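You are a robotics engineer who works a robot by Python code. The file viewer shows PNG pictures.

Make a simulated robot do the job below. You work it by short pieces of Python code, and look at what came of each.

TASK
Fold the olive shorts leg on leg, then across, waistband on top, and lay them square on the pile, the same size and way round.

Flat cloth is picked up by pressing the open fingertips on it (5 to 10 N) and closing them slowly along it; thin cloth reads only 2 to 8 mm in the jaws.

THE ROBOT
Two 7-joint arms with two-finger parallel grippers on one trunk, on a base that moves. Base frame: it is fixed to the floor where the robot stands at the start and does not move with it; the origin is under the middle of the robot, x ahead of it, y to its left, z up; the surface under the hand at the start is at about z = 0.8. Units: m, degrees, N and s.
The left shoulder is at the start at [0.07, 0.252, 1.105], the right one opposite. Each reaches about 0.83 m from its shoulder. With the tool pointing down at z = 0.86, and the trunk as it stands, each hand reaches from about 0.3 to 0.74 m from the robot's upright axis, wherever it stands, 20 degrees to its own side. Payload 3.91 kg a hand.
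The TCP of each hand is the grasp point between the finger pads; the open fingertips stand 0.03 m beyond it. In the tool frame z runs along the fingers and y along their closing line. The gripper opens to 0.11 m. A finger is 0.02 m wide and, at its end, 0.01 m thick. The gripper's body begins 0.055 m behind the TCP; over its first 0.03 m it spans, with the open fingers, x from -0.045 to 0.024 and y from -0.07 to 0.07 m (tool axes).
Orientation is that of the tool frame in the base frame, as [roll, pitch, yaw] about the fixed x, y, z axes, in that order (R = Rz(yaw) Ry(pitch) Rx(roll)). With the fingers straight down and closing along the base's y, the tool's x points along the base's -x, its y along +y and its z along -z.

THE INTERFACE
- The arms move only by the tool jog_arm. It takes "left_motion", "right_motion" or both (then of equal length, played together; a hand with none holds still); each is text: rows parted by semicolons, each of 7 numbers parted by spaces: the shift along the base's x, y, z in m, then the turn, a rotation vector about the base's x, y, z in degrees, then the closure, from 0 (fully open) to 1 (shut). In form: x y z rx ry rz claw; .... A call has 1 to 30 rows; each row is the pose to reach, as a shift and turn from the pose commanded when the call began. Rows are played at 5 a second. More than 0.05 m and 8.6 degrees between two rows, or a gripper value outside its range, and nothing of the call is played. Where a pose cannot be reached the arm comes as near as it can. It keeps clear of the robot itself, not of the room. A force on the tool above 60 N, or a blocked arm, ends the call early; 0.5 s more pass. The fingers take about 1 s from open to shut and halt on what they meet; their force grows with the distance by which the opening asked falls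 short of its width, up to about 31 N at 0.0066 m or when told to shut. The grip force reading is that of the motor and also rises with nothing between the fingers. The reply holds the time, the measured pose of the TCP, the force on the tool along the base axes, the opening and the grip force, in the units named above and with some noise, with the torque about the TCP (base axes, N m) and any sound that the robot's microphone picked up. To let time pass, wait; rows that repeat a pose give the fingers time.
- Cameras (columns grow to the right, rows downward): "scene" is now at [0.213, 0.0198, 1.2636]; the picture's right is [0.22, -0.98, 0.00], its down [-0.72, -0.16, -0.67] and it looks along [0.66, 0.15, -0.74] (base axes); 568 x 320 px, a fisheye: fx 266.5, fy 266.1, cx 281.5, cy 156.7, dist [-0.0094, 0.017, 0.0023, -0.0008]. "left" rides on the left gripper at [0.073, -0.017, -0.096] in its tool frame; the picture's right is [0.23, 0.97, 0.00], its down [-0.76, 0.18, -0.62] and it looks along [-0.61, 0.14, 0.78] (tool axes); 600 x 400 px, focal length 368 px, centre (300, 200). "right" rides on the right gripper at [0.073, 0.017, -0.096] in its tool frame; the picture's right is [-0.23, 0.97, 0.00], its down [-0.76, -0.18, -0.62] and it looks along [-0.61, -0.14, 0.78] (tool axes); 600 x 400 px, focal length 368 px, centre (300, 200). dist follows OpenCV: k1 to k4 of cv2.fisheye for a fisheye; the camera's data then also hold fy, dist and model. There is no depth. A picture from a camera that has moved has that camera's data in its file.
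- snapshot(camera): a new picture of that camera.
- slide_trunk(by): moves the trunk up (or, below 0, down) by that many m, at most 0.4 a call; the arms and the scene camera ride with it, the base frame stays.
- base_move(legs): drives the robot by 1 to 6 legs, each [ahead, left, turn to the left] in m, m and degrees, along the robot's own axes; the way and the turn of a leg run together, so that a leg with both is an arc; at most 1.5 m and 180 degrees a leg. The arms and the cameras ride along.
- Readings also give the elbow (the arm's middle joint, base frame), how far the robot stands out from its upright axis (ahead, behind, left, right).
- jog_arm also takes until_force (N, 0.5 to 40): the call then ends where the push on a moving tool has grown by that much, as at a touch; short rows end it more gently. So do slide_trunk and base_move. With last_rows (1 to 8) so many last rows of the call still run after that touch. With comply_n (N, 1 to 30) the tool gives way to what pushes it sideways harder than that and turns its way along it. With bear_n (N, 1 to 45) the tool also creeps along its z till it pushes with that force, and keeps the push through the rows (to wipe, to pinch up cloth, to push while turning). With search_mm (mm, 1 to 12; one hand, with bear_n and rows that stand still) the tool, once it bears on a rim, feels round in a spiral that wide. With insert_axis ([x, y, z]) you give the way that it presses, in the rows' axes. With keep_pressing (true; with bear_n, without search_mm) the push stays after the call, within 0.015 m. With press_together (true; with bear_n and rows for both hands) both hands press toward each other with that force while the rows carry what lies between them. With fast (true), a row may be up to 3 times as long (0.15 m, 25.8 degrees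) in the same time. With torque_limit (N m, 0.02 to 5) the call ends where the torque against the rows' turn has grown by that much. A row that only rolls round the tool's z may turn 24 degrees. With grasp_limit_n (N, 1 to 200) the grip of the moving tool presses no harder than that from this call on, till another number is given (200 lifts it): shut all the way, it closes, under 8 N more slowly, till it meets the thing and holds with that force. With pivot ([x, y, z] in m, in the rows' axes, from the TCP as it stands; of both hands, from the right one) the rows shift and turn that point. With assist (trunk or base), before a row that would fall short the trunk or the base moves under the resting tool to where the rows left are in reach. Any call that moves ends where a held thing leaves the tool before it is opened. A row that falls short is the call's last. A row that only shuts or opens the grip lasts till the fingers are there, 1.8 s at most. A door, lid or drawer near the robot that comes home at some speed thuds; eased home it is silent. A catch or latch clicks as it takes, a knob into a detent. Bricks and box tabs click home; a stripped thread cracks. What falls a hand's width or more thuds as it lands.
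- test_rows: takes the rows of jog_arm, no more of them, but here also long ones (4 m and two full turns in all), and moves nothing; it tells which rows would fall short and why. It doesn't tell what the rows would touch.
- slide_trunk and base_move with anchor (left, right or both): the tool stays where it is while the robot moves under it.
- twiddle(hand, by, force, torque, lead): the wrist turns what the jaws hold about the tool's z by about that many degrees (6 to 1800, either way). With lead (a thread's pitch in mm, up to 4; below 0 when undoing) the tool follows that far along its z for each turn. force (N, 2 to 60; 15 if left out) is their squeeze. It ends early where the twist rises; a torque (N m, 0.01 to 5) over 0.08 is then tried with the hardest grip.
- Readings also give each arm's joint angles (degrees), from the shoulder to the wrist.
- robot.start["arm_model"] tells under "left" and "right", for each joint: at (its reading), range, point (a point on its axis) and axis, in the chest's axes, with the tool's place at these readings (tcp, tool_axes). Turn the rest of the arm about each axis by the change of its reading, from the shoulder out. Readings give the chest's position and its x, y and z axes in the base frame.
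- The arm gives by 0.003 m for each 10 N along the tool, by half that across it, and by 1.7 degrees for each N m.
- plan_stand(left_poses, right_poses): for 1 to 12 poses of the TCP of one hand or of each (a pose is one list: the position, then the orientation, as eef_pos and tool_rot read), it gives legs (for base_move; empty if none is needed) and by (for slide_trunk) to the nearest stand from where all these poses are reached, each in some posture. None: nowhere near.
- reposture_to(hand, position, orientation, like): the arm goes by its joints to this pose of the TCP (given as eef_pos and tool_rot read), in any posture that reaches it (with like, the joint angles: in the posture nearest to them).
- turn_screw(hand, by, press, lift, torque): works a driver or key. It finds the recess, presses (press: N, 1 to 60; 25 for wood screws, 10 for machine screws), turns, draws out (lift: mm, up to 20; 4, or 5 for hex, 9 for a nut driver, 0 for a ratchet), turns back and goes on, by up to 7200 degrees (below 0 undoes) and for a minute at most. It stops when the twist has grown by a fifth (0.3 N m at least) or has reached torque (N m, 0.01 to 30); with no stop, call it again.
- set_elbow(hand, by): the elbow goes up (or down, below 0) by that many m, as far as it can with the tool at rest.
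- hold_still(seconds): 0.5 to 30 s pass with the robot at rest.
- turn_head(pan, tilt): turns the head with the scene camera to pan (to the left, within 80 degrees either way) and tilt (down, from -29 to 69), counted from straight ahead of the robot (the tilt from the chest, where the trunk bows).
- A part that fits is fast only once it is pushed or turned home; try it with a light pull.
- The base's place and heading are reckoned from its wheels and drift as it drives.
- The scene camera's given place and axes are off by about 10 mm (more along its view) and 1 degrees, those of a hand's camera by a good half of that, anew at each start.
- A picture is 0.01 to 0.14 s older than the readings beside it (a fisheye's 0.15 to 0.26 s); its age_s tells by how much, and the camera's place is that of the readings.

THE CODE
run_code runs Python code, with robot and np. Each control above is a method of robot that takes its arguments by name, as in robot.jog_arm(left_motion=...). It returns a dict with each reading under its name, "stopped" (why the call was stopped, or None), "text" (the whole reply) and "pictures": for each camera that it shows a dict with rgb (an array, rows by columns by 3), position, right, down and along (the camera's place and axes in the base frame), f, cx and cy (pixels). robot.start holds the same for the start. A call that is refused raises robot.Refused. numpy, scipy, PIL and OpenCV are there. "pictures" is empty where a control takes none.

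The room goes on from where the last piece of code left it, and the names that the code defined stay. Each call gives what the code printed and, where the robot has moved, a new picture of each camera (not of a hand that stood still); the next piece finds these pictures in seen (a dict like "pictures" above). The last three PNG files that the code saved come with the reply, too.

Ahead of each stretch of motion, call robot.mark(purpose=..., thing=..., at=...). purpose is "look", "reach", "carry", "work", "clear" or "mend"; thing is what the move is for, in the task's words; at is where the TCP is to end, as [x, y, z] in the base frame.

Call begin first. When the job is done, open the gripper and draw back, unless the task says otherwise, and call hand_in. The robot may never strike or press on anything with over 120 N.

Request:
begin()

```text
The code runs in /workdir/runs/start0.
clock: 0.0
left_eef_pos: [0.4391, 0.294, 1.0646]
left_tool_rot: [179.8, -0.5, -179.8]
left_wrist_force: [0.0, 0.0, 0.0]
left_moment: [0.0, 0.0, 0.0]
left_width: 0.11
left_gripper_force: 0.0
left_joint angles: [-7.4, 126.9, 50.2, 113.4, 119.3, -85.3, 48.2]
left_elbow: [0.2159, 0.5039, 1.2679]
right_eef_pos: [0.4164, -0.1058, 1.1108]
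right_tool_rot: [-179.5, -0.1, 180.0]
right_wrist_force: [0.0, 0.0, 0.0]
right_moment: [0.0, 0.0, 0.0]
right_width: 0.11
right_gripper_force: 0.1
right_joint angles: [149.0, 30.9, -90.2, 108.1, -61.1, 96.6, -101.2]
right_elbow: [0.332, -0.3971, 1.253]
trunk travel left (down, up): [-0.369, 0.145]
robot x, y, heading: [0.0009, -0.0005, -0.2]
stands out: [0.49, 0.3, 0.58, 0.46]
chest position: [0.0526, -0.0001, 1.1147]
chest axes: [[0.8712, 0.0, -0.491], [0.0, 1.0, 0.0], [0.491, 0.0, 0.8712]]
head pan, tilt: [12.8, 47.6]
at 0 s; pictures: scene, right, left
```

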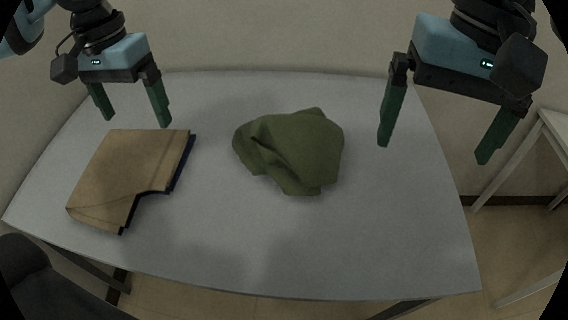

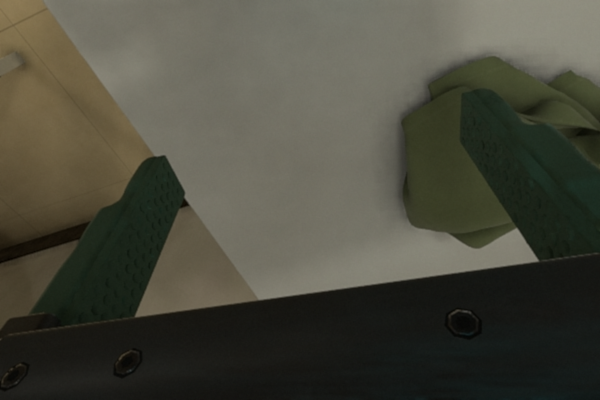

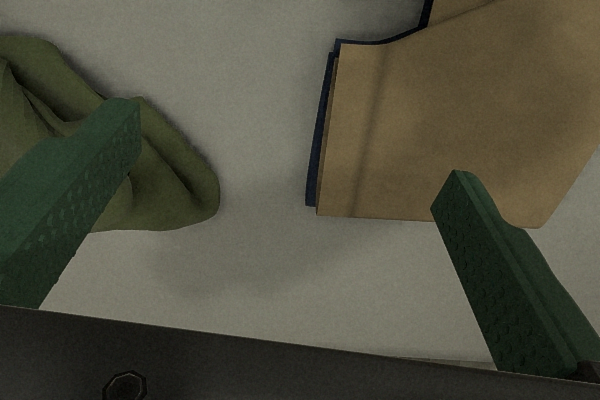

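```python
import cv2, os
from PIL import Image
print(robot.start.keys())
for k,v in robot.start['pictures'].items():
    print(k,{a:(b if a!='rgb' else b.shape) for a,b in v.items()})
print(robot.start['arm_model'])
def save(img,name,s=1):
    im=Image.fromarray(np.asarray(img).astype(np.uint8))
    if s!=1: im=im.resize((int(im.width*s),int(im.height*s)),Image.LANCZOS)
    im.save(name)
def bright(img,g=0.7,k=1.0):
    return np.clip(255*((img/255.*k)**g),0,255).astype(np.uint8)
P0=robot.start['pictures']
save(bright(P0['scene']['rgb']),'s.png',3)
print(os.getcwd())
```

```text
dict_keys(['stopped', 'text', 'clock', 'left_eef_pos', 'left_tool_rot', 'left_wrist_force', 'left_moment', 'left_width', 'left_gripper_force', 'left_joint angles', 'left_elbow', 'right_eef_pos', 'right_tool_rot', 'right_wrist_force', 'right_moment', 'right_width', 'right_gripper_force', 'right_joint angles', 'right_elbow', 'trunk travel left (down, up)', 'robot x, y, heading', 'stands out', 'chest position', 'chest axes', 'head pan, tilt', 'pictures', 'arm_model'])
scene {'position': array([0.213 , 0.0198, 1.2636]), 'right': array([ 0.222 , -0.9751,  0.    ]), 'down': array([-0.7205, -0.164 , -0.6738]), 'along': array([ 0.657 ,  0.1496, -0.7389]), 'f': 266.5, 'cx': 281.5, 'cy': 156.7, 'fy': 266.1, 'dist': array([-0.0094,  0.017 ,  0.0023, -0.0008]), 'model': 'fisheye', 'age_s': 0.168, 'rgb': (320, 568, 3)}
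right {'position': array([ 0.3437, -0.0883,  1.2066]), 'right': array([ 0.2274,  0.9738, -0.0092]), 'down': array([ 0.7626, -0.1722,  0.6236]), 'along': array([ 0.6055, -0.1489, -0.7817]), 'f': 367.6, 'cx': 300.0, 'cy': 200.0, 'age_s': 0.135, 'rgb': (400, 600, 3)}
left {'position': array([0.3678, 0.2777, 1.1607]), 'right': array([-0.2312,  0.9729,  0.0047]), 'down': array([0.7665, 0.1792, 0.6169]), 'along': array([ 0.5993,  0.1462, -0.7871]), 'f': 367.6, 'cx': 300.0, 'cy': 200.0, 'age_s': 0.115, 'rgb': (400, 600, 3)}
{'left': {'at': [-7.39, 126.86, 50.18, 113.38, 119.33, -85.26, 48.23], 'range': [[-66.0, 170.0], [-23.0, 147.0], [-147.0, 147.0], [2.0, 144.0], [-164.0, 164.0], [-115.0, 115.0], [-172.0, 172.0]], 'point': [[0.02, 0.182, 0.0], [0.02, 0.252, 0.0], [0.0277, 0.3319, 0.0594], [0.0671, 0.5045, 0.2138], [0.1391, 0.4482, 0.2608], [0.2697, 0.2936, 0.3126], [0.2962, 0.2937, 0.2644]], 'axis': [[0.0, -1.0, 0.0], [0.9917, 0.0, -0.1286], [-0.0771, -0.8001, -0.5949], [0.6958, 0.3841, -0.6069], [-0.6248, 0.7404, -0.2478], [-0.6496, -0.669, -0.3611], [-0.4833, -0.0033, 0.8755]], 'slides': [False, False, False, False, False, False, False], 'tcp': [0.3615, 0.2942, 0.1462], 'tool_axes': [[-0.8755, -0.0038, -0.4833], [-0.0049, 1.0, 0.001], [0.4833, 0.0033, -0.8755]]}, 'right': {'at': [148.99, 30.88, -90.15, 108.14, -61.09, 96.63, -101.16], 'range': [[-66.0, 170.0], [-23.0, 147.0], [-147.0, 147.0], [2.0, 144.0], [-164.0, 164.0], [-115.0, 115.0], [-172.0, 172.0]], 'point': [[0.02, -0.182, 0.0], [0.02, -0.252, 0.0], [0.0641, -0.3032, 0.0734], [0.1751, -0.3971, 0.258], [0.2016, -0.3078, 0.3015], [0.2258, -0.1041, 0.3407], [0.2527, -0.1045, 0.2927]], 'axis': [[0.0, -1.0, 0.0], [0.8571, 0.0, -0.5151], [0.4421, -0.5133, 0.7356], [-0.8564, 0.0023, 0.5163], [0.1158, 0.9754, 0.1877], [-0.8545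, 0.1942, -0.4818], [0.4896, -0.0087, -0.8719]], 'slides': [False, False, False, False, False, False, False], 'tcp': [0.3188, -0.1057, 0.175], 'tool_axes': [[-0.8719, 0.0006, -0.4896], [0.0048, 1.0, -0.0073], [0.4896, -0.0087, -0.8719]]}}
/workdir/runs/start0
at 0 s; pictures: s.png
```

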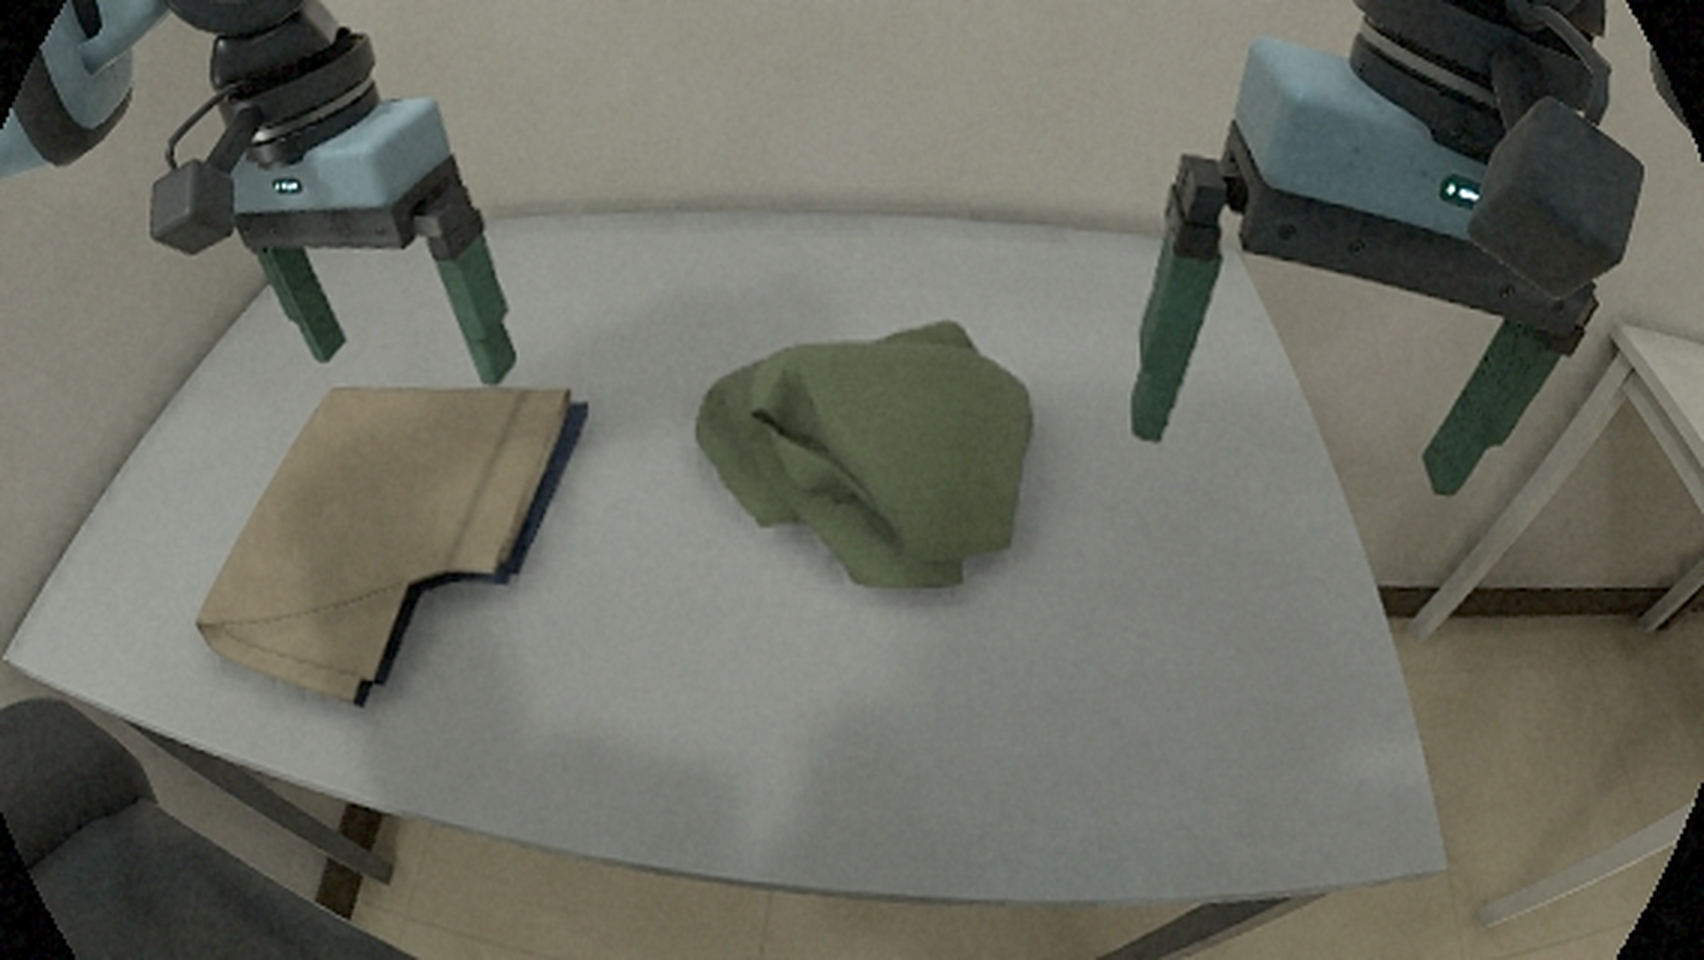

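```python
def proj(cam,P):
    P=np.asarray(P,float); d=P-cam['position']
    x=d@cam['right']; y=d@cam['down']; z=d@cam['along']
    if cam.get('model')=='fisheye':
        r=np.hypot(x,y); th=np.arctan2(r,z); k=cam['dist']
        td=th*(1+k[0]*th**2+k[1]*th**4+k[2]*th**6+k[3]*th**8)
        s=td/np.maximum(r,1e-9)
        return np.stack([cam['f']*x*s+cam['cx'],cam['fy']*y*s+cam['cy']],-1)
    z=np.maximum(z,1e-4)
    return np.stack([cam['f']*x/z+cam['cx'],cam['f']*y/z+cam['cy']],-1)
def ray(cam,u,v):
    if cam.get('model')=='fisheye':
        a=(u-cam['cx'])/cam['f']; b=(v-cam['cy'])/cam['fy']; td=np.hypot(a,b); th=td; k=cam['dist']
        for i in range(20): th=td/(1+k[0]*th**2+k[1]*th**4+k[2]*th**6+k[3]*th**8)
        s=np.sin(th)/max(td,1e-9); d=np.array([a*s,b*s,np.cos(th)])
    else:
        d=np.array([(u-cam['cx'])/cam['f'],(v-cam['cy'])/cam['f'],1.]); d/=np.linalg.norm(d)
    return d[0]*cam['right']+d[1]*cam['down']+d[2]*cam['along']
def hit(cam,u,v,z=0.8):
    d=ray(cam,u,v); t=(z-cam['position'][2])/d[2]; return cam['position']+t*d
def tri(obs):
    A=np.zeros((3,3)); b=np.zeros(3)
    for cam,u,v in obs:
        d=ray(cam,u,v); M=np.eye(3)-np.outer(d,d); A+=M; b+=M@cam['position']
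    p=np.linalg.solve(A,b)
    return p,[np.round(proj(c,p)-[u,v],1) for c,u,v in obs]
def top(cam,z=0.8,xr=(0.25,1.0),yr=(-0.35,0.85),res=0.001,grid=0.05,g=0.7,k=1.0):
    xs=np.arange(xr[1],xr[0],-res); ys=np.arange(yr[1],yr[0],-res)
    X,Y=np.meshgrid(xs,ys,indexing='ij'); P=np.stack([X,Y,np.full_like(X,z)],-1)
    uv=proj(cam,P).astype(np.float32)
    im=cv2.remap(np.asarray(cam['rgb'],np.float32),uv[...,0],uv[...,1],cv2.INTER_CUBIC)
    im=bright(np.clip(im,0,255),g,k).copy()
    if grid:
        ov=im.copy()
        for x in np.arange(np.ceil(xr[0]/grid)*grid,xr[1],grid):
            r=int(round((xr[1]-x)/res)); cv2.line(ov,(0,r),(im.shape[1],r),(255,255,0),1)
        for y in np.arange(np.ceil(yr[0]/grid)*grid,yr[1],grid):
            c=int(round((yr[1]-y)/res)); cv2.line(ov,(c,0),(c,im.shape[0]),(255,255,0),1)
        im=cv2.addWeighted(ov,0.2,im,0.8,0)
        for x in np.arange(np.ceil(xr[0]/grid)*grid,xr[1],grid):
            r=int(round((xr[1]-x)/res)); cv2.putText(im,'%.2f'%x,(2,r-2),0,0.4,(255,0,0),1)
        for y in np.arange(np.ceil(yr[0]/grid)*grid,yr[1],grid):
            c=int(round((yr[1]-y)/res)); cv2.putText(im,'%.2f'%y,(c-14,12),0,0.4,(255,0,0),1)
    return im
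def snap(name,n=6):
    acc=None
    for i in range(n):
        r=robot.snapshot(camera=name); c=r['pictures'][name]
        acc=c['rgb'].astype(float) if acc is None else acc+c['rgb']
    c=dict(c); c['rgb']=acc/n
    return c
S0=snap('scene',10); L0=snap('left'); R0=snap('right')
save(top(S0),'t.png')
save(bright(L0['rgb'],0.6),'l.png',2); save(bright(R0['rgb'],0.6),'r.png',2)
```

```text
at 0 s; pictures: t.png, l.png, r.png
```

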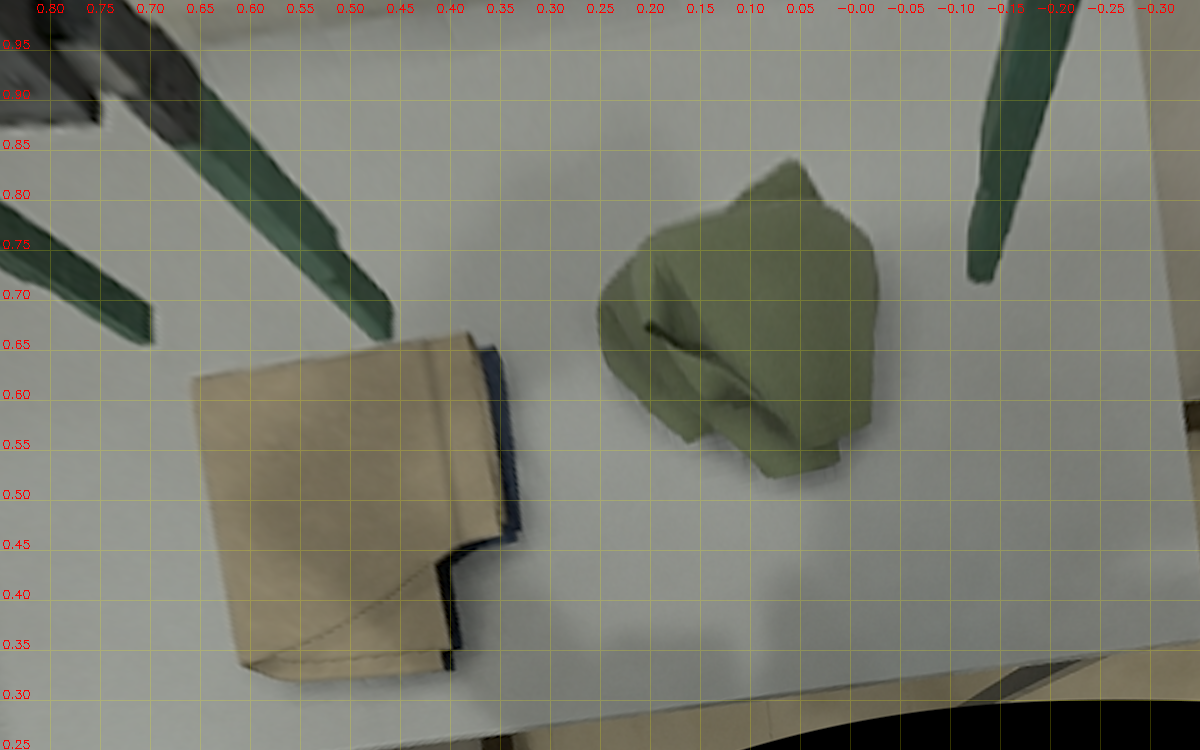

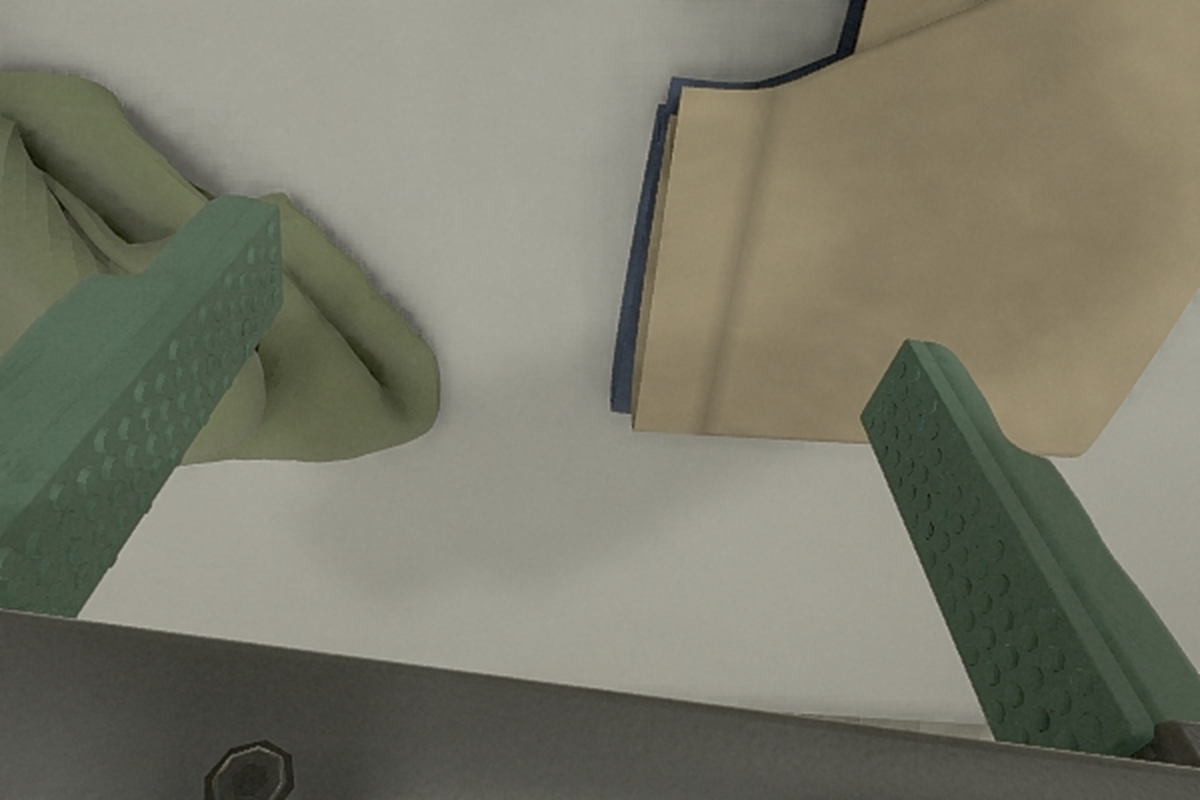

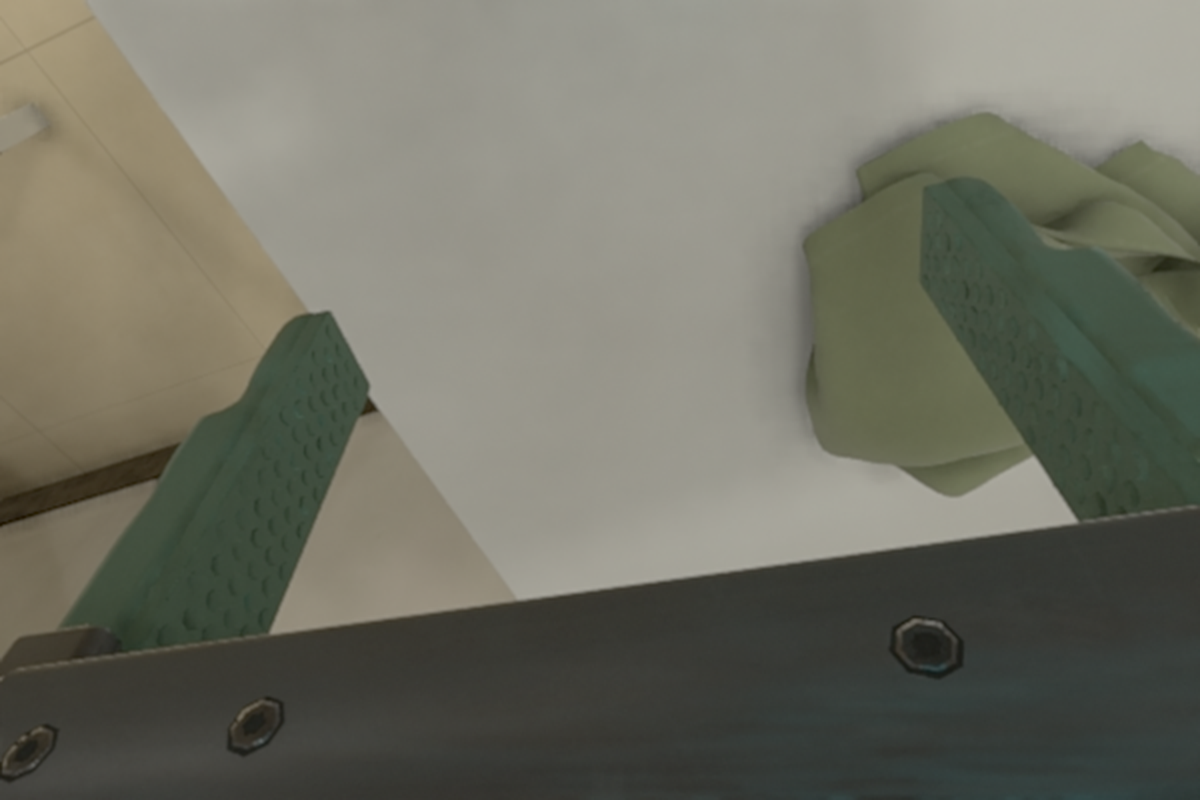

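```python
def U(p,s): return ((p[0]+.5)/s-.5,(p[1]+.5)/s-.5)
for n,a,b in [('wb far',(568,390),(636,430)),('wb near',(495,573),(681,87)),('fold far',(331,389),(1085,455)),('navy far',(588,403),(611,411)),('olive tip',(765,527),(282,193))]:
    print(n,tri([(S0,*U(a,3)),(L0,*U(b,2))]))
for n,a,b in [('o1',(1010,546),(804,243)),('o2',(962,583),(857,170)),('o3',(857,585),(990,113)),('o4',(765,527),(1142,141)),('o5',(950,320),(955,496))]:
    print(n,tri([(S0,*U(a,3)),(R0,*U(b,2))]))
def crop(cam,x0,y0,x1,y1,s,name,g=0.8,auto=True):
    im=np.asarray(cam['rgb'],np.float32)[y0:y1,x0:x1]
    im=cv2.resize(im,None,fx=s,fy=s,interpolation=cv2.INTER_CUBIC)
    if auto:
        lo,hi=np.percentile(im,0.5),np.percentile(im,99.5); im=(im-lo)/(hi-lo)*255
    im=bright(np.clip(im,0,255),g).copy()
    st=10 if s>=5 else (20 if s>=3 else 50)
    for u in range((x0//st+1)*st,x1,st):
        c=int((u-x0+.5)*s); cv2.line(im,(c,0),(c,6),(255,0,0),1); cv2.putText(im,str(u),(c-12,18),0,0.4,(255,0,0),1)
    for v in range((y0//st+1)*st,y1,st):
        c=int((v-y0+.5)*s); cv2.line(im,(0,c),(6,c),(255,0,0),1); cv2.putText(im,str(v),(8,c+4),0,0.4,(255,0,0),1)
    save(im,name)
S0=snap('scene',30)
crop(S0,220,95,360,205,8,'a.png')
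crop(S0,55,115,210,245,7,'b.png')
for u,v in [(1446,868),(5,658),(1240,250),(500,217)]: print(hit(S0,*U((u,v),3)))
```

```text
wb far (array([0.64790831, 0.36795291, 0.8175714 ]), [array([-0.1,  0.4]), array([-0.3,  0.9])])
wb near (array([0.45054249, 0.33313577, 0.82190797]), [array([-1.1,  1. ]), array([-2.6,  3. ])])
fold far (array([0.63502411, 0.69223926, 0.77633739]), [array([-1.3,  1. ]), array([-3.6,  2.3])])
navy far (array([0.6493913 , 0.35241938, 0.80260131]), [array([-0.3,  0.6]), array([-0.5,  1.4])])
olive tip (array([0.54755732, 0.15721518, 0.80839842]), [array([-0.6,  1.2]), array([-1.3,  2.6])])
o1 (array([ 0.55611384, -0.02053318,  0.82551672]), [array([0.8, 1.3]), array([2.2, 1.7])])
o2 (array([0.51895882, 0.00879227, 0.82556811]), [array([0.7, 1.1]), array([1.9, 1.4])])
o3 (array([0.50706781, 0.07758033, 0.81834372]), [array([0.6, 1.2]), array([2.1, 1.6])])
o4 (array([0.53441603, 0.14953429, 0.82810754]), [array([0.4, 0.8]), array([1.5, 1.1])])
o5 (array([0.71820261, 0.0497852 , 0.8866918 ]), [array([0.5, 1.5]), array([2.1, 2.5])])
[ 0.36341508 -0.35807612  0.8       ]
[0.20651413 0.85077361 0.8       ]
[ 1.09307917 -0.27827921  0.8       ]
[0.95832278 0.64504205 0.8       ]
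at 0 s; pictures: a.png, b.png
```

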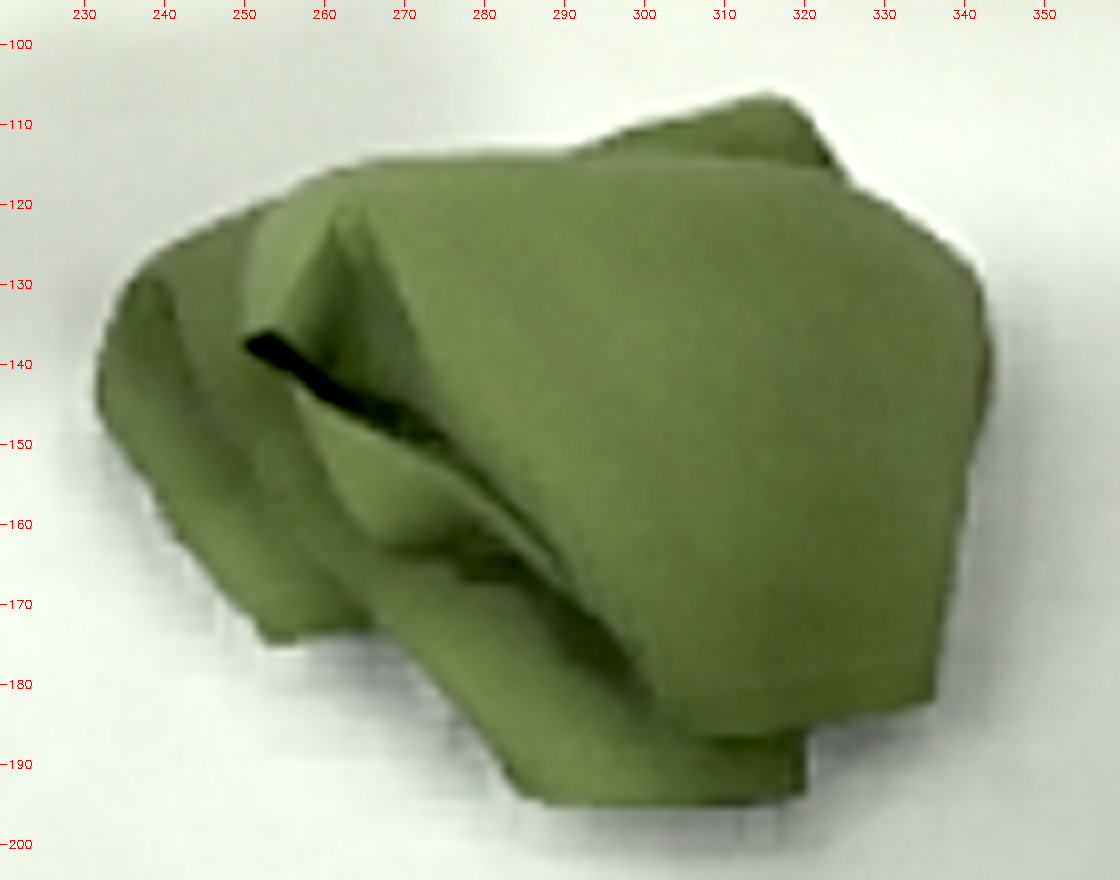

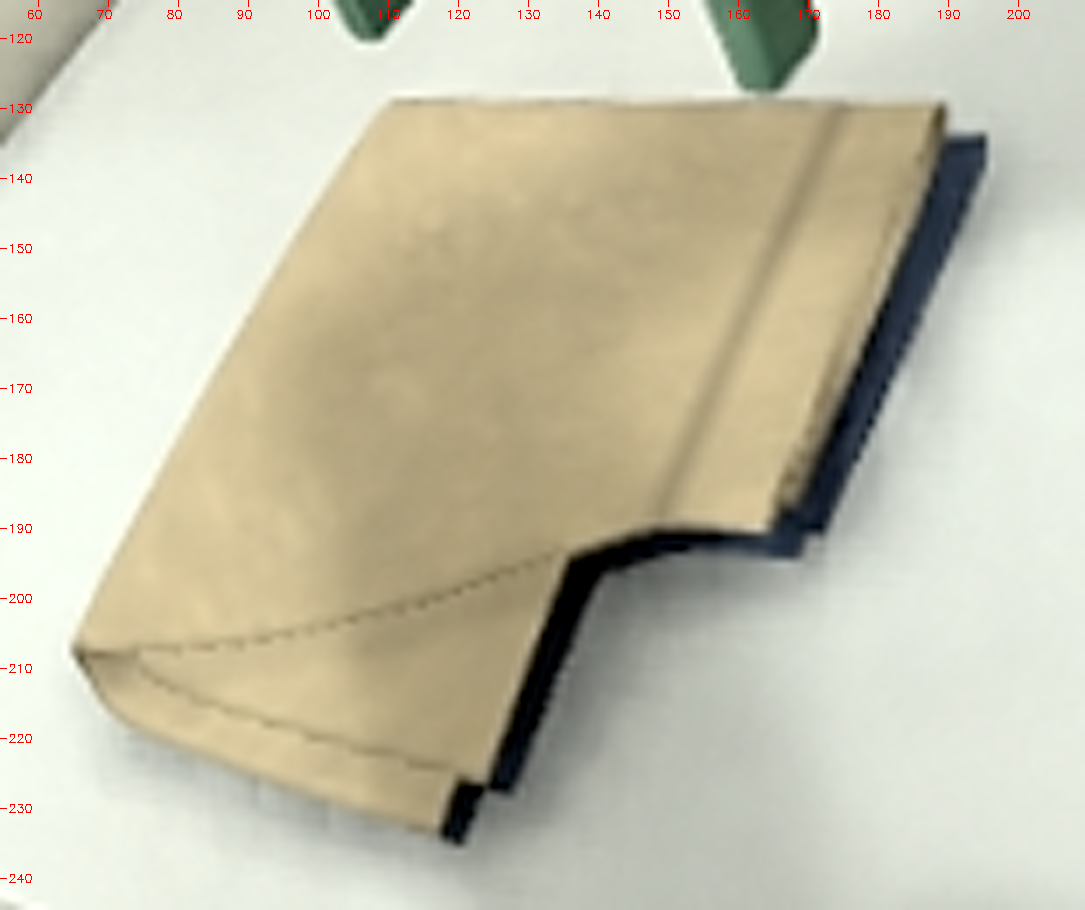

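```python
def enh(cam,x0,y0,x1,y1,s,name,sig=8,gain=6):
    im=np.asarray(cam['rgb'],np.float32)[y0:y1,x0:x1]
    g=np.log(im.mean(-1)+3); hp=cv2.GaussianBlur(g,(0,0),0.7)-cv2.GaussianBlur(g,(0,0),sig)
    o=np.clip(0.5+gain*hp,0,1)*255
    o=cv2.resize(o,None,fx=s,fy=s,interpolation=cv2.INTER_CUBIC); o=np.clip(o,0,255)
    save(o,name)
R0=snap('right',30); L0=snap('left',30)
enh(S0,220,95,360,205,8,'a.png',4,8)
enh(R0,390,40,600,260,5,'b.png',5,10)
enh(L0,0,20,240,250,4.5,'c.png',5,8)
```

```text
at 0 s; pictures: a.png, b.png, c.png
```

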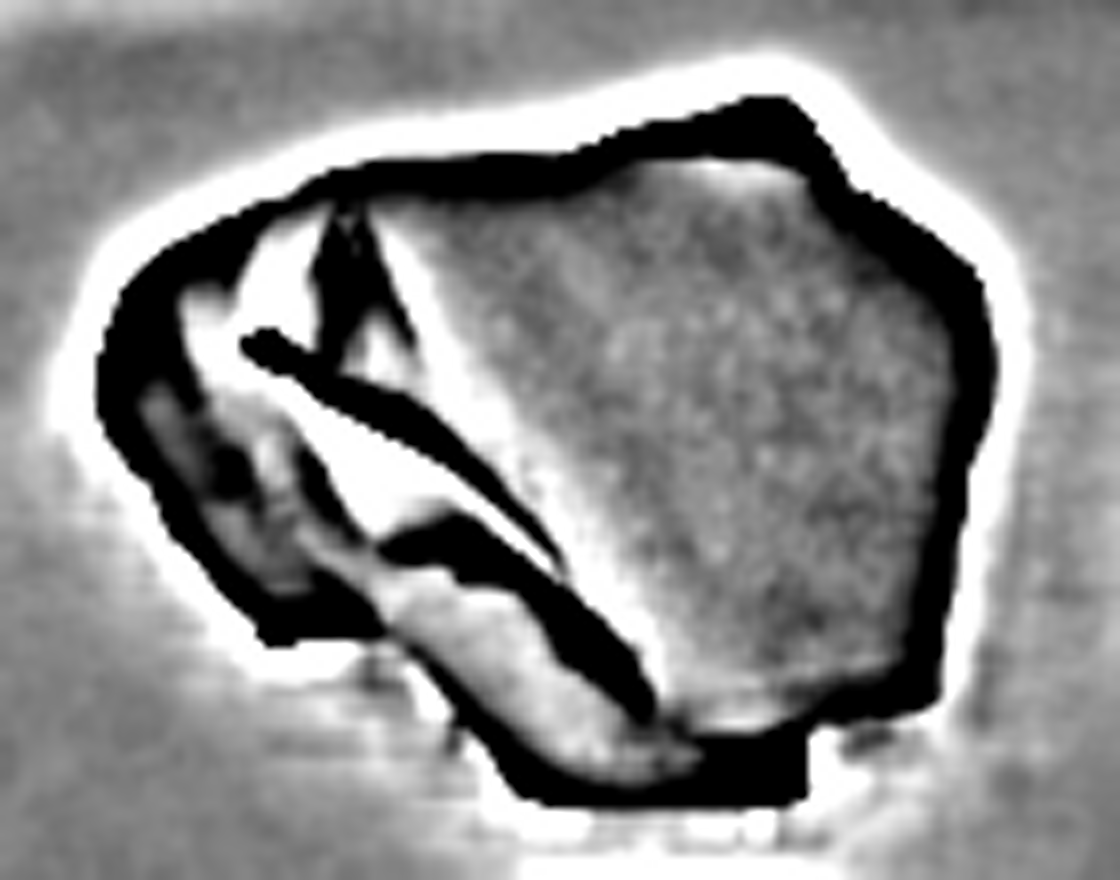

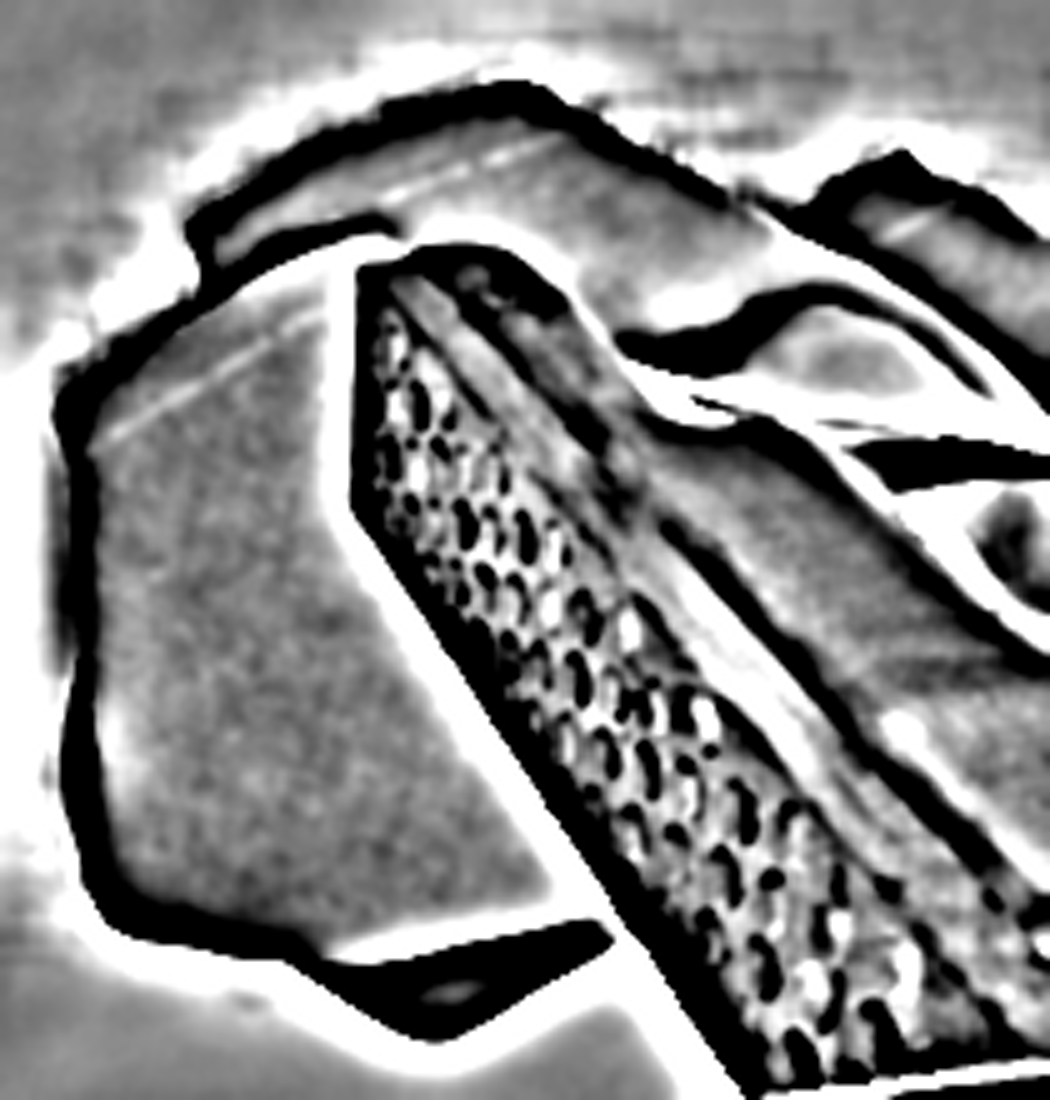

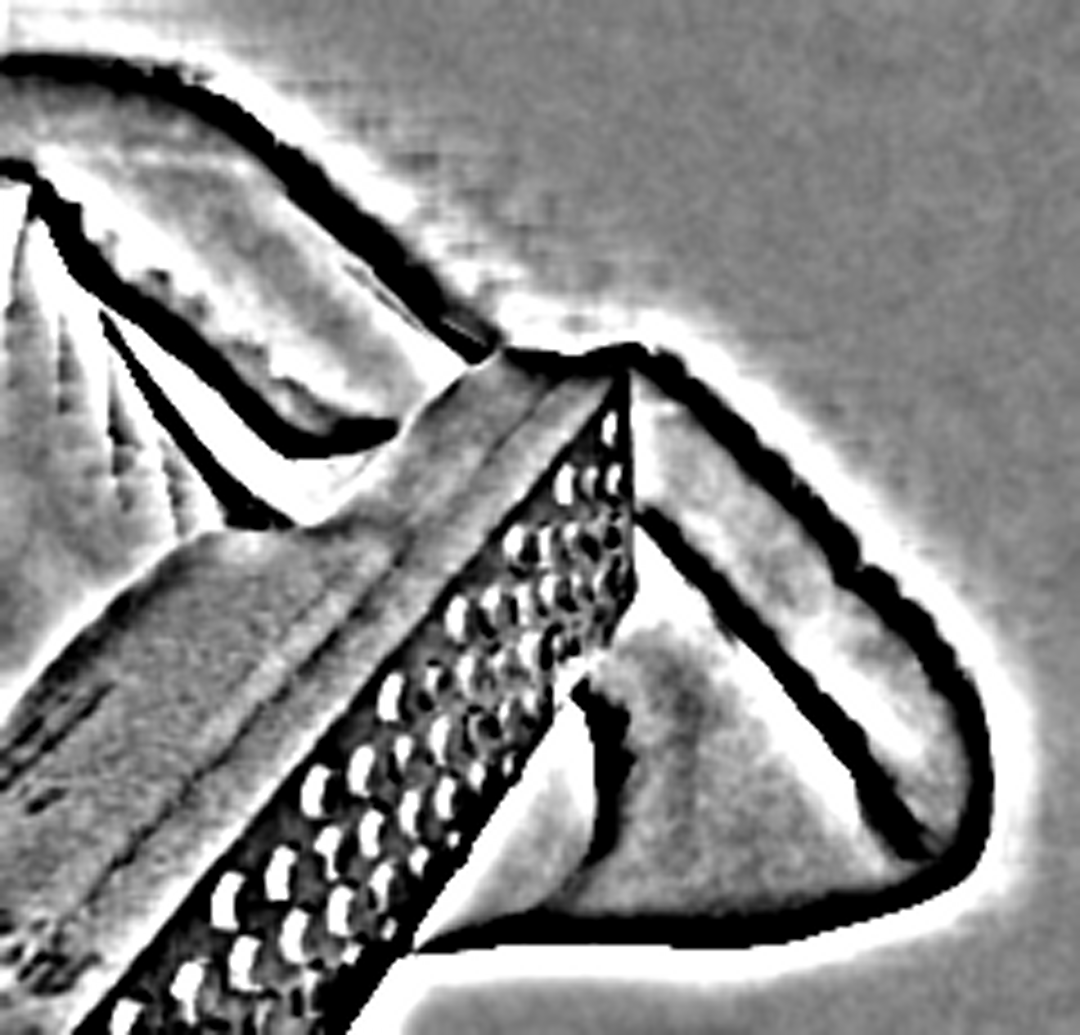

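```python
from scipy.spatial.transform import Rotation as Ro, Slerp
ST=dict(robot.start)
CLAW={'left':0.,'right':0.}
RD=Ro.from_matrix(np.diag([-1.,1,-1]))
def ori(yaw=0,fwd=0,side=0):
    # yaw about z; then fingers lean toward +x by fwd and toward +y by side (base axes)
    return Ro.from_rotvec([np.radians(side),-np.radians(fwd),0])*Ro.from_euler('z',yaw,degrees=True)*RD
def pos(h): return np.array(ST[h+'_eef_pos'],float)
def rot(h): return Ro.from_euler('xyz',ST[h+'_tool_rot'],degrees=True)
def upd(r,show=True):
    for k,v in r.items():
        if k not in('pictures',): ST[k]=v
    if show:
        print('t',r.get('clock'),'stopped:',r.get('stopped'))
        for h in('left','right'):
            print(' ',h,ST[h+'_eef_pos'],ST[h+'_tool_rot'],'F',ST[h+'_wrist_force'],'w',ST[h+'_width'],'g',ST[h+'_gripper_force'])
        ex=[l for l in r['text'].split('\n') if not any(l.startswith(p) for p in('left_','right_','clock','trunk travel','robot x','stands out','chest','head pan'))]
        if ex: print('  ',' | '.join(ex))
    return r
from scipy.interpolate import PchipInterpolator
def path(h,wps,ts,n,ease=True):
    p0,r0=pos(h),rot(h)
    P=[p0]; R=[r0]; C=[CLAW[h]]
    for w in wps:
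        P.append(np.array(w[0],float) if w[0] is not None else P[-1]); R.append(w[1] if len(w)>1 and w[1] is not None else R[-1]); C.append(w[2] if len(w)>2 and w[2] is not None else C[-1])
    T=np.r_[0,ts]; t=np.arange(1,n+1)/n
    if ease: t=0.5*t+0.5*(0.5-0.5*np.cos(np.pi*t))
    t=np.clip(t*T[-1],0,T[-1])
    Pp=PchipInterpolator(T,np.array(P))(t) if len(P)>2 else np.array([np.interp(t,T,np.array(P)[:,i]) for i in range(3)]).T
    Rr=Slerp(T,Ro.concatenate(R))(t); Cc=np.interp(t,T,C)
    return np.c_[Pp-p0,np.degrees((Rr*r0.inv()).as_rotvec()),Cc]
def txt(rows): return '; '.join(' '.join('%.4f'%x for x in r) for r in rows)
def steps(rows):
    a=np.r_[np.zeros((1,7)),rows]; R=Ro.from_rotvec(np.radians(a[:,3:6]))
    return np.linalg.norm(np.diff(a[:,:3],axis=0),axis=1).max(), np.degrees((R[1:]*R[:-1].inv()).magnitude()).max()
def plan(left=None,right=None,v=0.04,w=7.5,ts=None,n=None,ease=True):
    H={h:x for h,x in(('left',left),('right',right)) if x is not None}
    m=len(next(iter(H.values())))
    if ts is None:
        d=np.zeros(m)
        for h,wps in H.items():
            p,r=pos(h),rot(h)
            for i,wp in enumerate(wps):
                q=np.array(wp[0],float) if wp[0] is not None else p; s=wp[1] if len(wp)>1 and wp[1] is not None else r
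                d[i]=max(d[i],np.linalg.norm(q-p)/v,np.degrees((s*r.inv()).magnitude())/w,0.2); p,r=q,s
        ts=np.cumsum(d)
    k=n or 1
    while True:
        rows={h:path(h,wps,ts,k,ease) for h,wps in H.items()}
        if all(steps(r)[0]<=v*1.001 and steps(r)[1]<=w*1.001 for r in rows.values()): return rows
        k+=1
def go(left=None,right=None,v=0.04,w=7.5,ts=None,n=None,ease=True,test=False,show=True,**kw):
    rows=plan(left,right,v,w,ts,n,ease); N=len(next(iter(rows.values())))
    if test:
        idx=np.unique(np.linspace(0,N-1,min(N,30)).round().astype(int))
        r=robot.test_rows(**{h+'_motion':txt(x[idx]) for h,x in rows.items()}); print(N,'rows;',r['text']); return r
    nch=int(np.ceil(N/30)); b=np.linspace(0,N,nch+1).round().astype(int)
    for i in range(nch):
        a={}
        for h,x in rows.items():
            y=x[b[i]:b[i+1]].copy()
            if i>0:
                o=x[b[i]-1]; y[:,:3]-=o[:3]
                y[:,3:6]=np.degrees((Ro.from_rotvec(np.radians(y[:,3:6]))*Ro.from_rotvec(np.radians(o[3:6])).inv()).as_rotvec())
            a[h+'_motion']=txt(y); CLAW[h]=float(y[-1,6])
        r=robot.jog_arm(**a,**kw); upd(r,show and (i==nch-1 or r['stopped'] is not None))
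        if r['stopped']: break
    return r
go(left=[([0.50,0.21,0.97],ori(0),0.3)],right=[([0.53,-0.04,0.96],ori(0),0.3)],test=True)
robot.mark(purpose='reach',thing='olive shorts, hem corners',at=[0.53,-0.04,0.96])
r=go(left=[([0.50,0.21,0.97],ori(0),0.2)],right=[([0.53,-0.04,0.96],ori(0),0.2)])
L1=snap('left',12); R1=snap('right',12); S1=snap('scene',6)
save(bright(L1['rgb'],0.6,1.3),'l.png',2); save(bright(R1['rgb'],0.6,1.3),'r.png',2)
```

```text
7 rows; every row is in reach
t 2.1 stopped: None
  left [0.4997, 0.2098, 0.9699] [180.0, 0.1, -179.9] F [0.2, 0.1, 0.1] w 0.0875 g 0.1
  right [0.5298, -0.0401, 0.9593] [179.9, -0.1, 179.9] F [0.1, 0.2, 0.2] w 0.087 g 0.1
   left joints allow a turn about the tool's z of: [230.0, -120.0] | right joints allow a turn about the tool's z of: [310.0, -60.0]
at 2 s; pictures: scene, right, left, l.png, r.png
```

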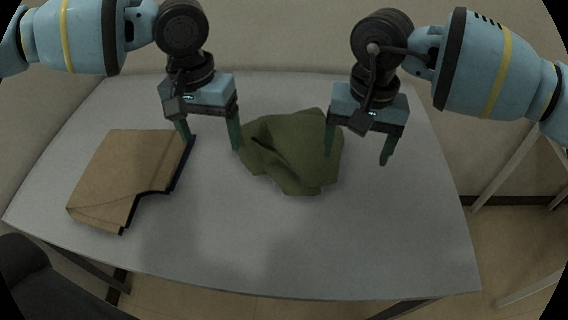

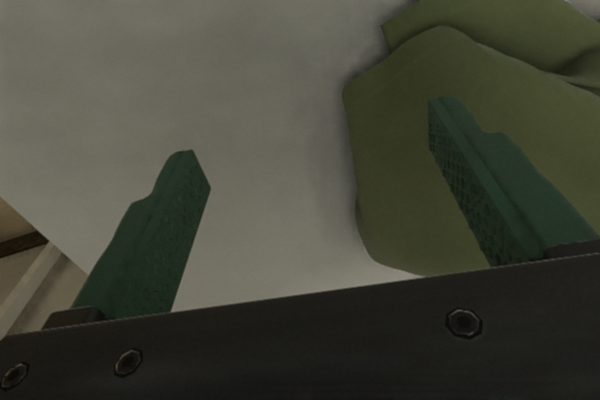

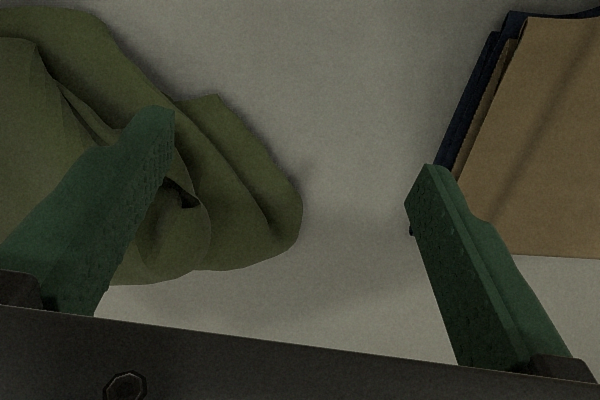

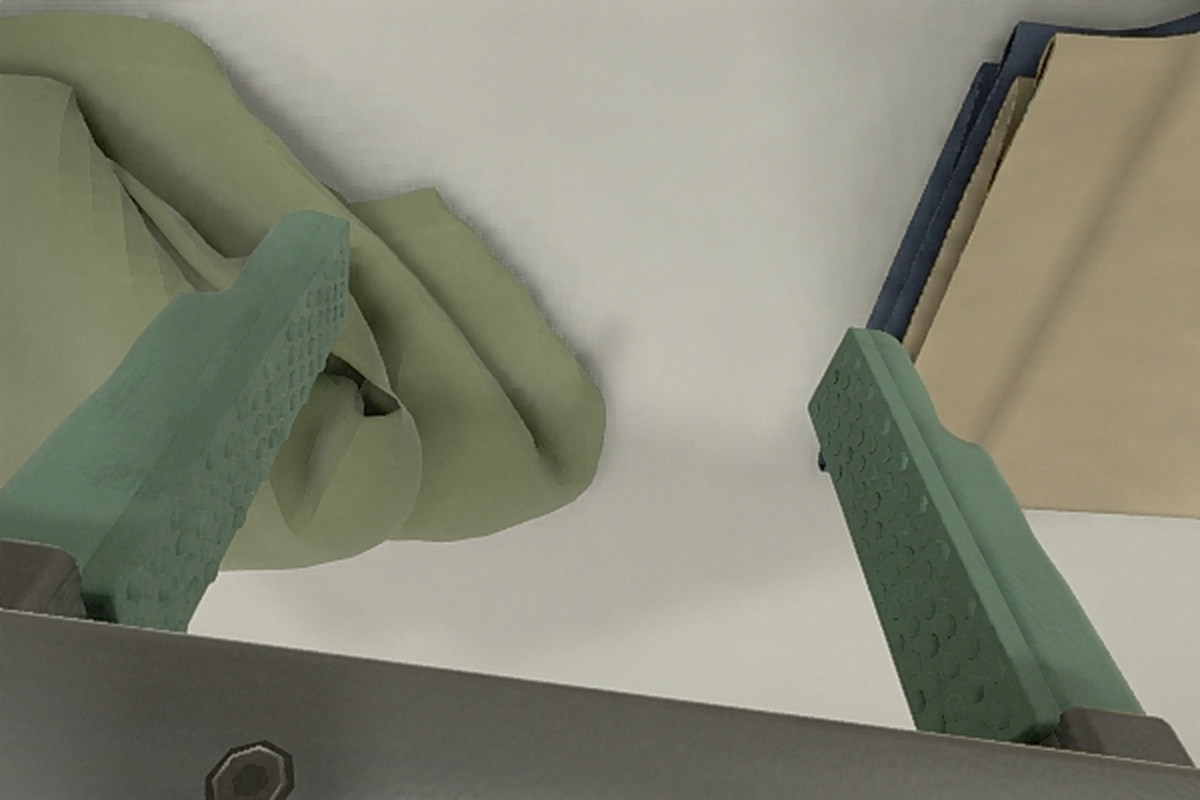

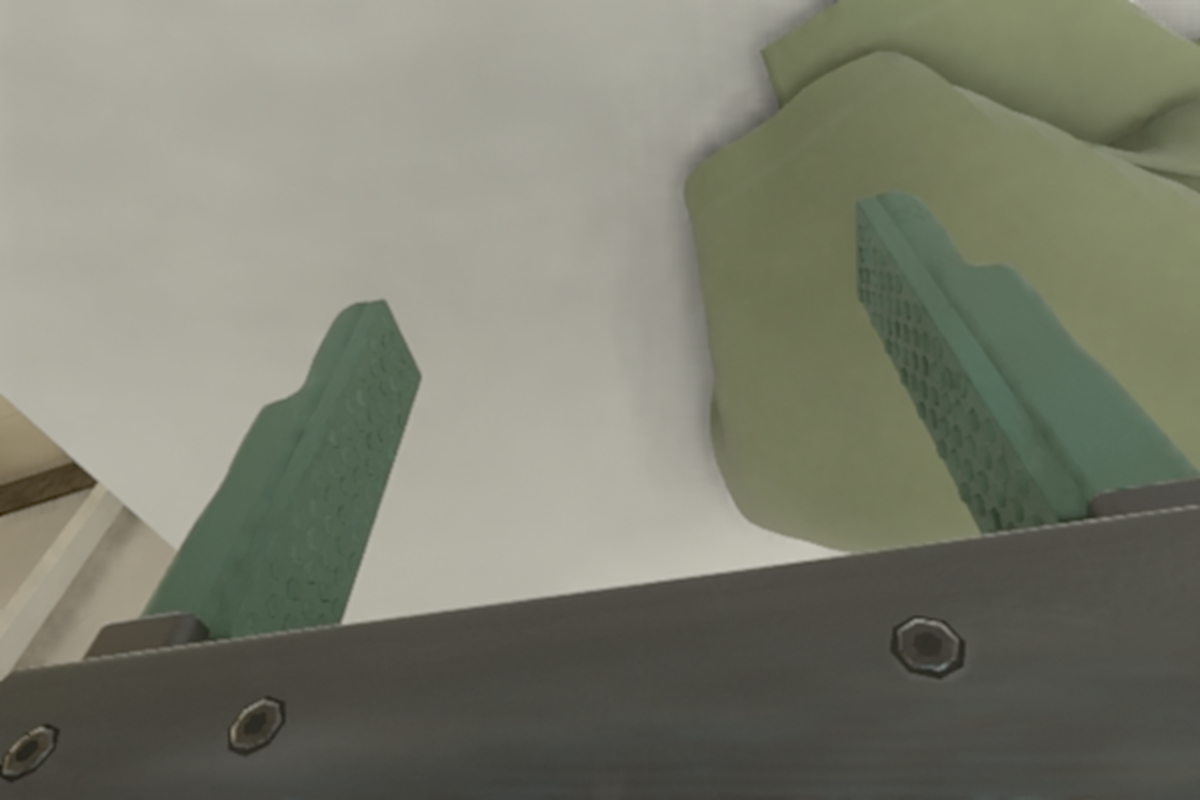

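```python
print('o1',tri([(R0,*U((804,243),2)),(R1,*U((686,180),2))]), tri([(S0,336.5,182),(R0,*U((804,243),2)),(R1,*U((686,180),2))]))
print('o2',tri([(R0,*U((857,170),2)),(R1,*U((762,52),2))]))
print('o4',tri([(L0,*U((282,193),2)),(L1,*U((436,187),2))]),tri([(R0,*U((1142,141),2)),(L1,*U((436,187),2))]))
print('ridge',tri([(R1,*U((885,52),2)),(L1,*U((20,73),2))]))
print('wb near',tri([(L0,*U((681,87),2)),(L1,*U((1055,34),2))]))
print('navy near',tri([(L0,*U((672,77),2)),(L1,*U((1019,22),2))]))
for z in(0.8,0.81,0.82): print(z,hit(L1,*U((436,187),2),z),hit(L1,*U((560,340),2),z),hit(L1,*U((350,203),2),z),hit(R1,*U((686,180),2),z))
save(np.hstack([top(L1,0.805,(0.45,0.85),(-0.1,0.3),0.0006,k=1.5),top(R1,0.815,(0.45,0.85),(-0.1,0.3),0.0006,k=1.3)]),'t.png')
crop(L1,0,0,320,300,3.5,'a.png'); crop(R1,320,0,600,280,3.5,'b.png')
```

```text
o1 (array([ 0.56106802, -0.01866986,  0.80874565]), [array([ 1.1, -1.5]), array([-1.7,  2.5])]) (array([ 0.55257845, -0.01988359,  0.82906847]), [array([0.5, 1.2]), array([3.3, 0.2]), array([-2.9,  2.9])])
o2 (array([0.52453116, 0.01167363, 0.80855079]), [array([ 0.5, -0.3]), array([-0.9,  0.5])])
o4 (array([0.5430384 , 0.15985765, 0.81129227]), [array([0.4, 0.1]), array([-0.5, -0.1])]) (array([0.54319776, 0.15991625, 0.80900645]), [array([0.1, 0.7]), array([ 0.1, -1.2])])
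ridge (array([0.52462589, 0.0411805 , 0.83632013]), [array([-0.2,  0.2]), array([ 0.1, -0.1])])
wb near (array([0.44539428, 0.33292669, 0.83287794]), [array([0. , 0.5]), array([ 0. , -0.8])])
navy near (array([0.44641682, 0.33077124, 0.81502591]), [array([0. , 0.4]), array([-0. , -0.7])])
0.8 [0.54817857 0.1587084  0.8       ] [0.60514911 0.21749198 0.8       ] [0.56205646 0.12744248 0.8       ] [ 0.56320849 -0.01701577  0.8       ]
0.81 [0.54362022 0.16003062 0.81      ] [0.59844417 0.21659929 0.81      ] [0.55697521 0.12994276 0.81      ] [ 0.55905293 -0.01728171  0.81      ]
0.82 [0.53906187 0.16135284 0.82      ] [0.59173923 0.2157066  0.82      ] [0.55189396 0.13244305 0.82      ] [ 0.55489736 -0.01754766  0.82      ]
at 2 s; pictures: t.png, a.png, b.png
```

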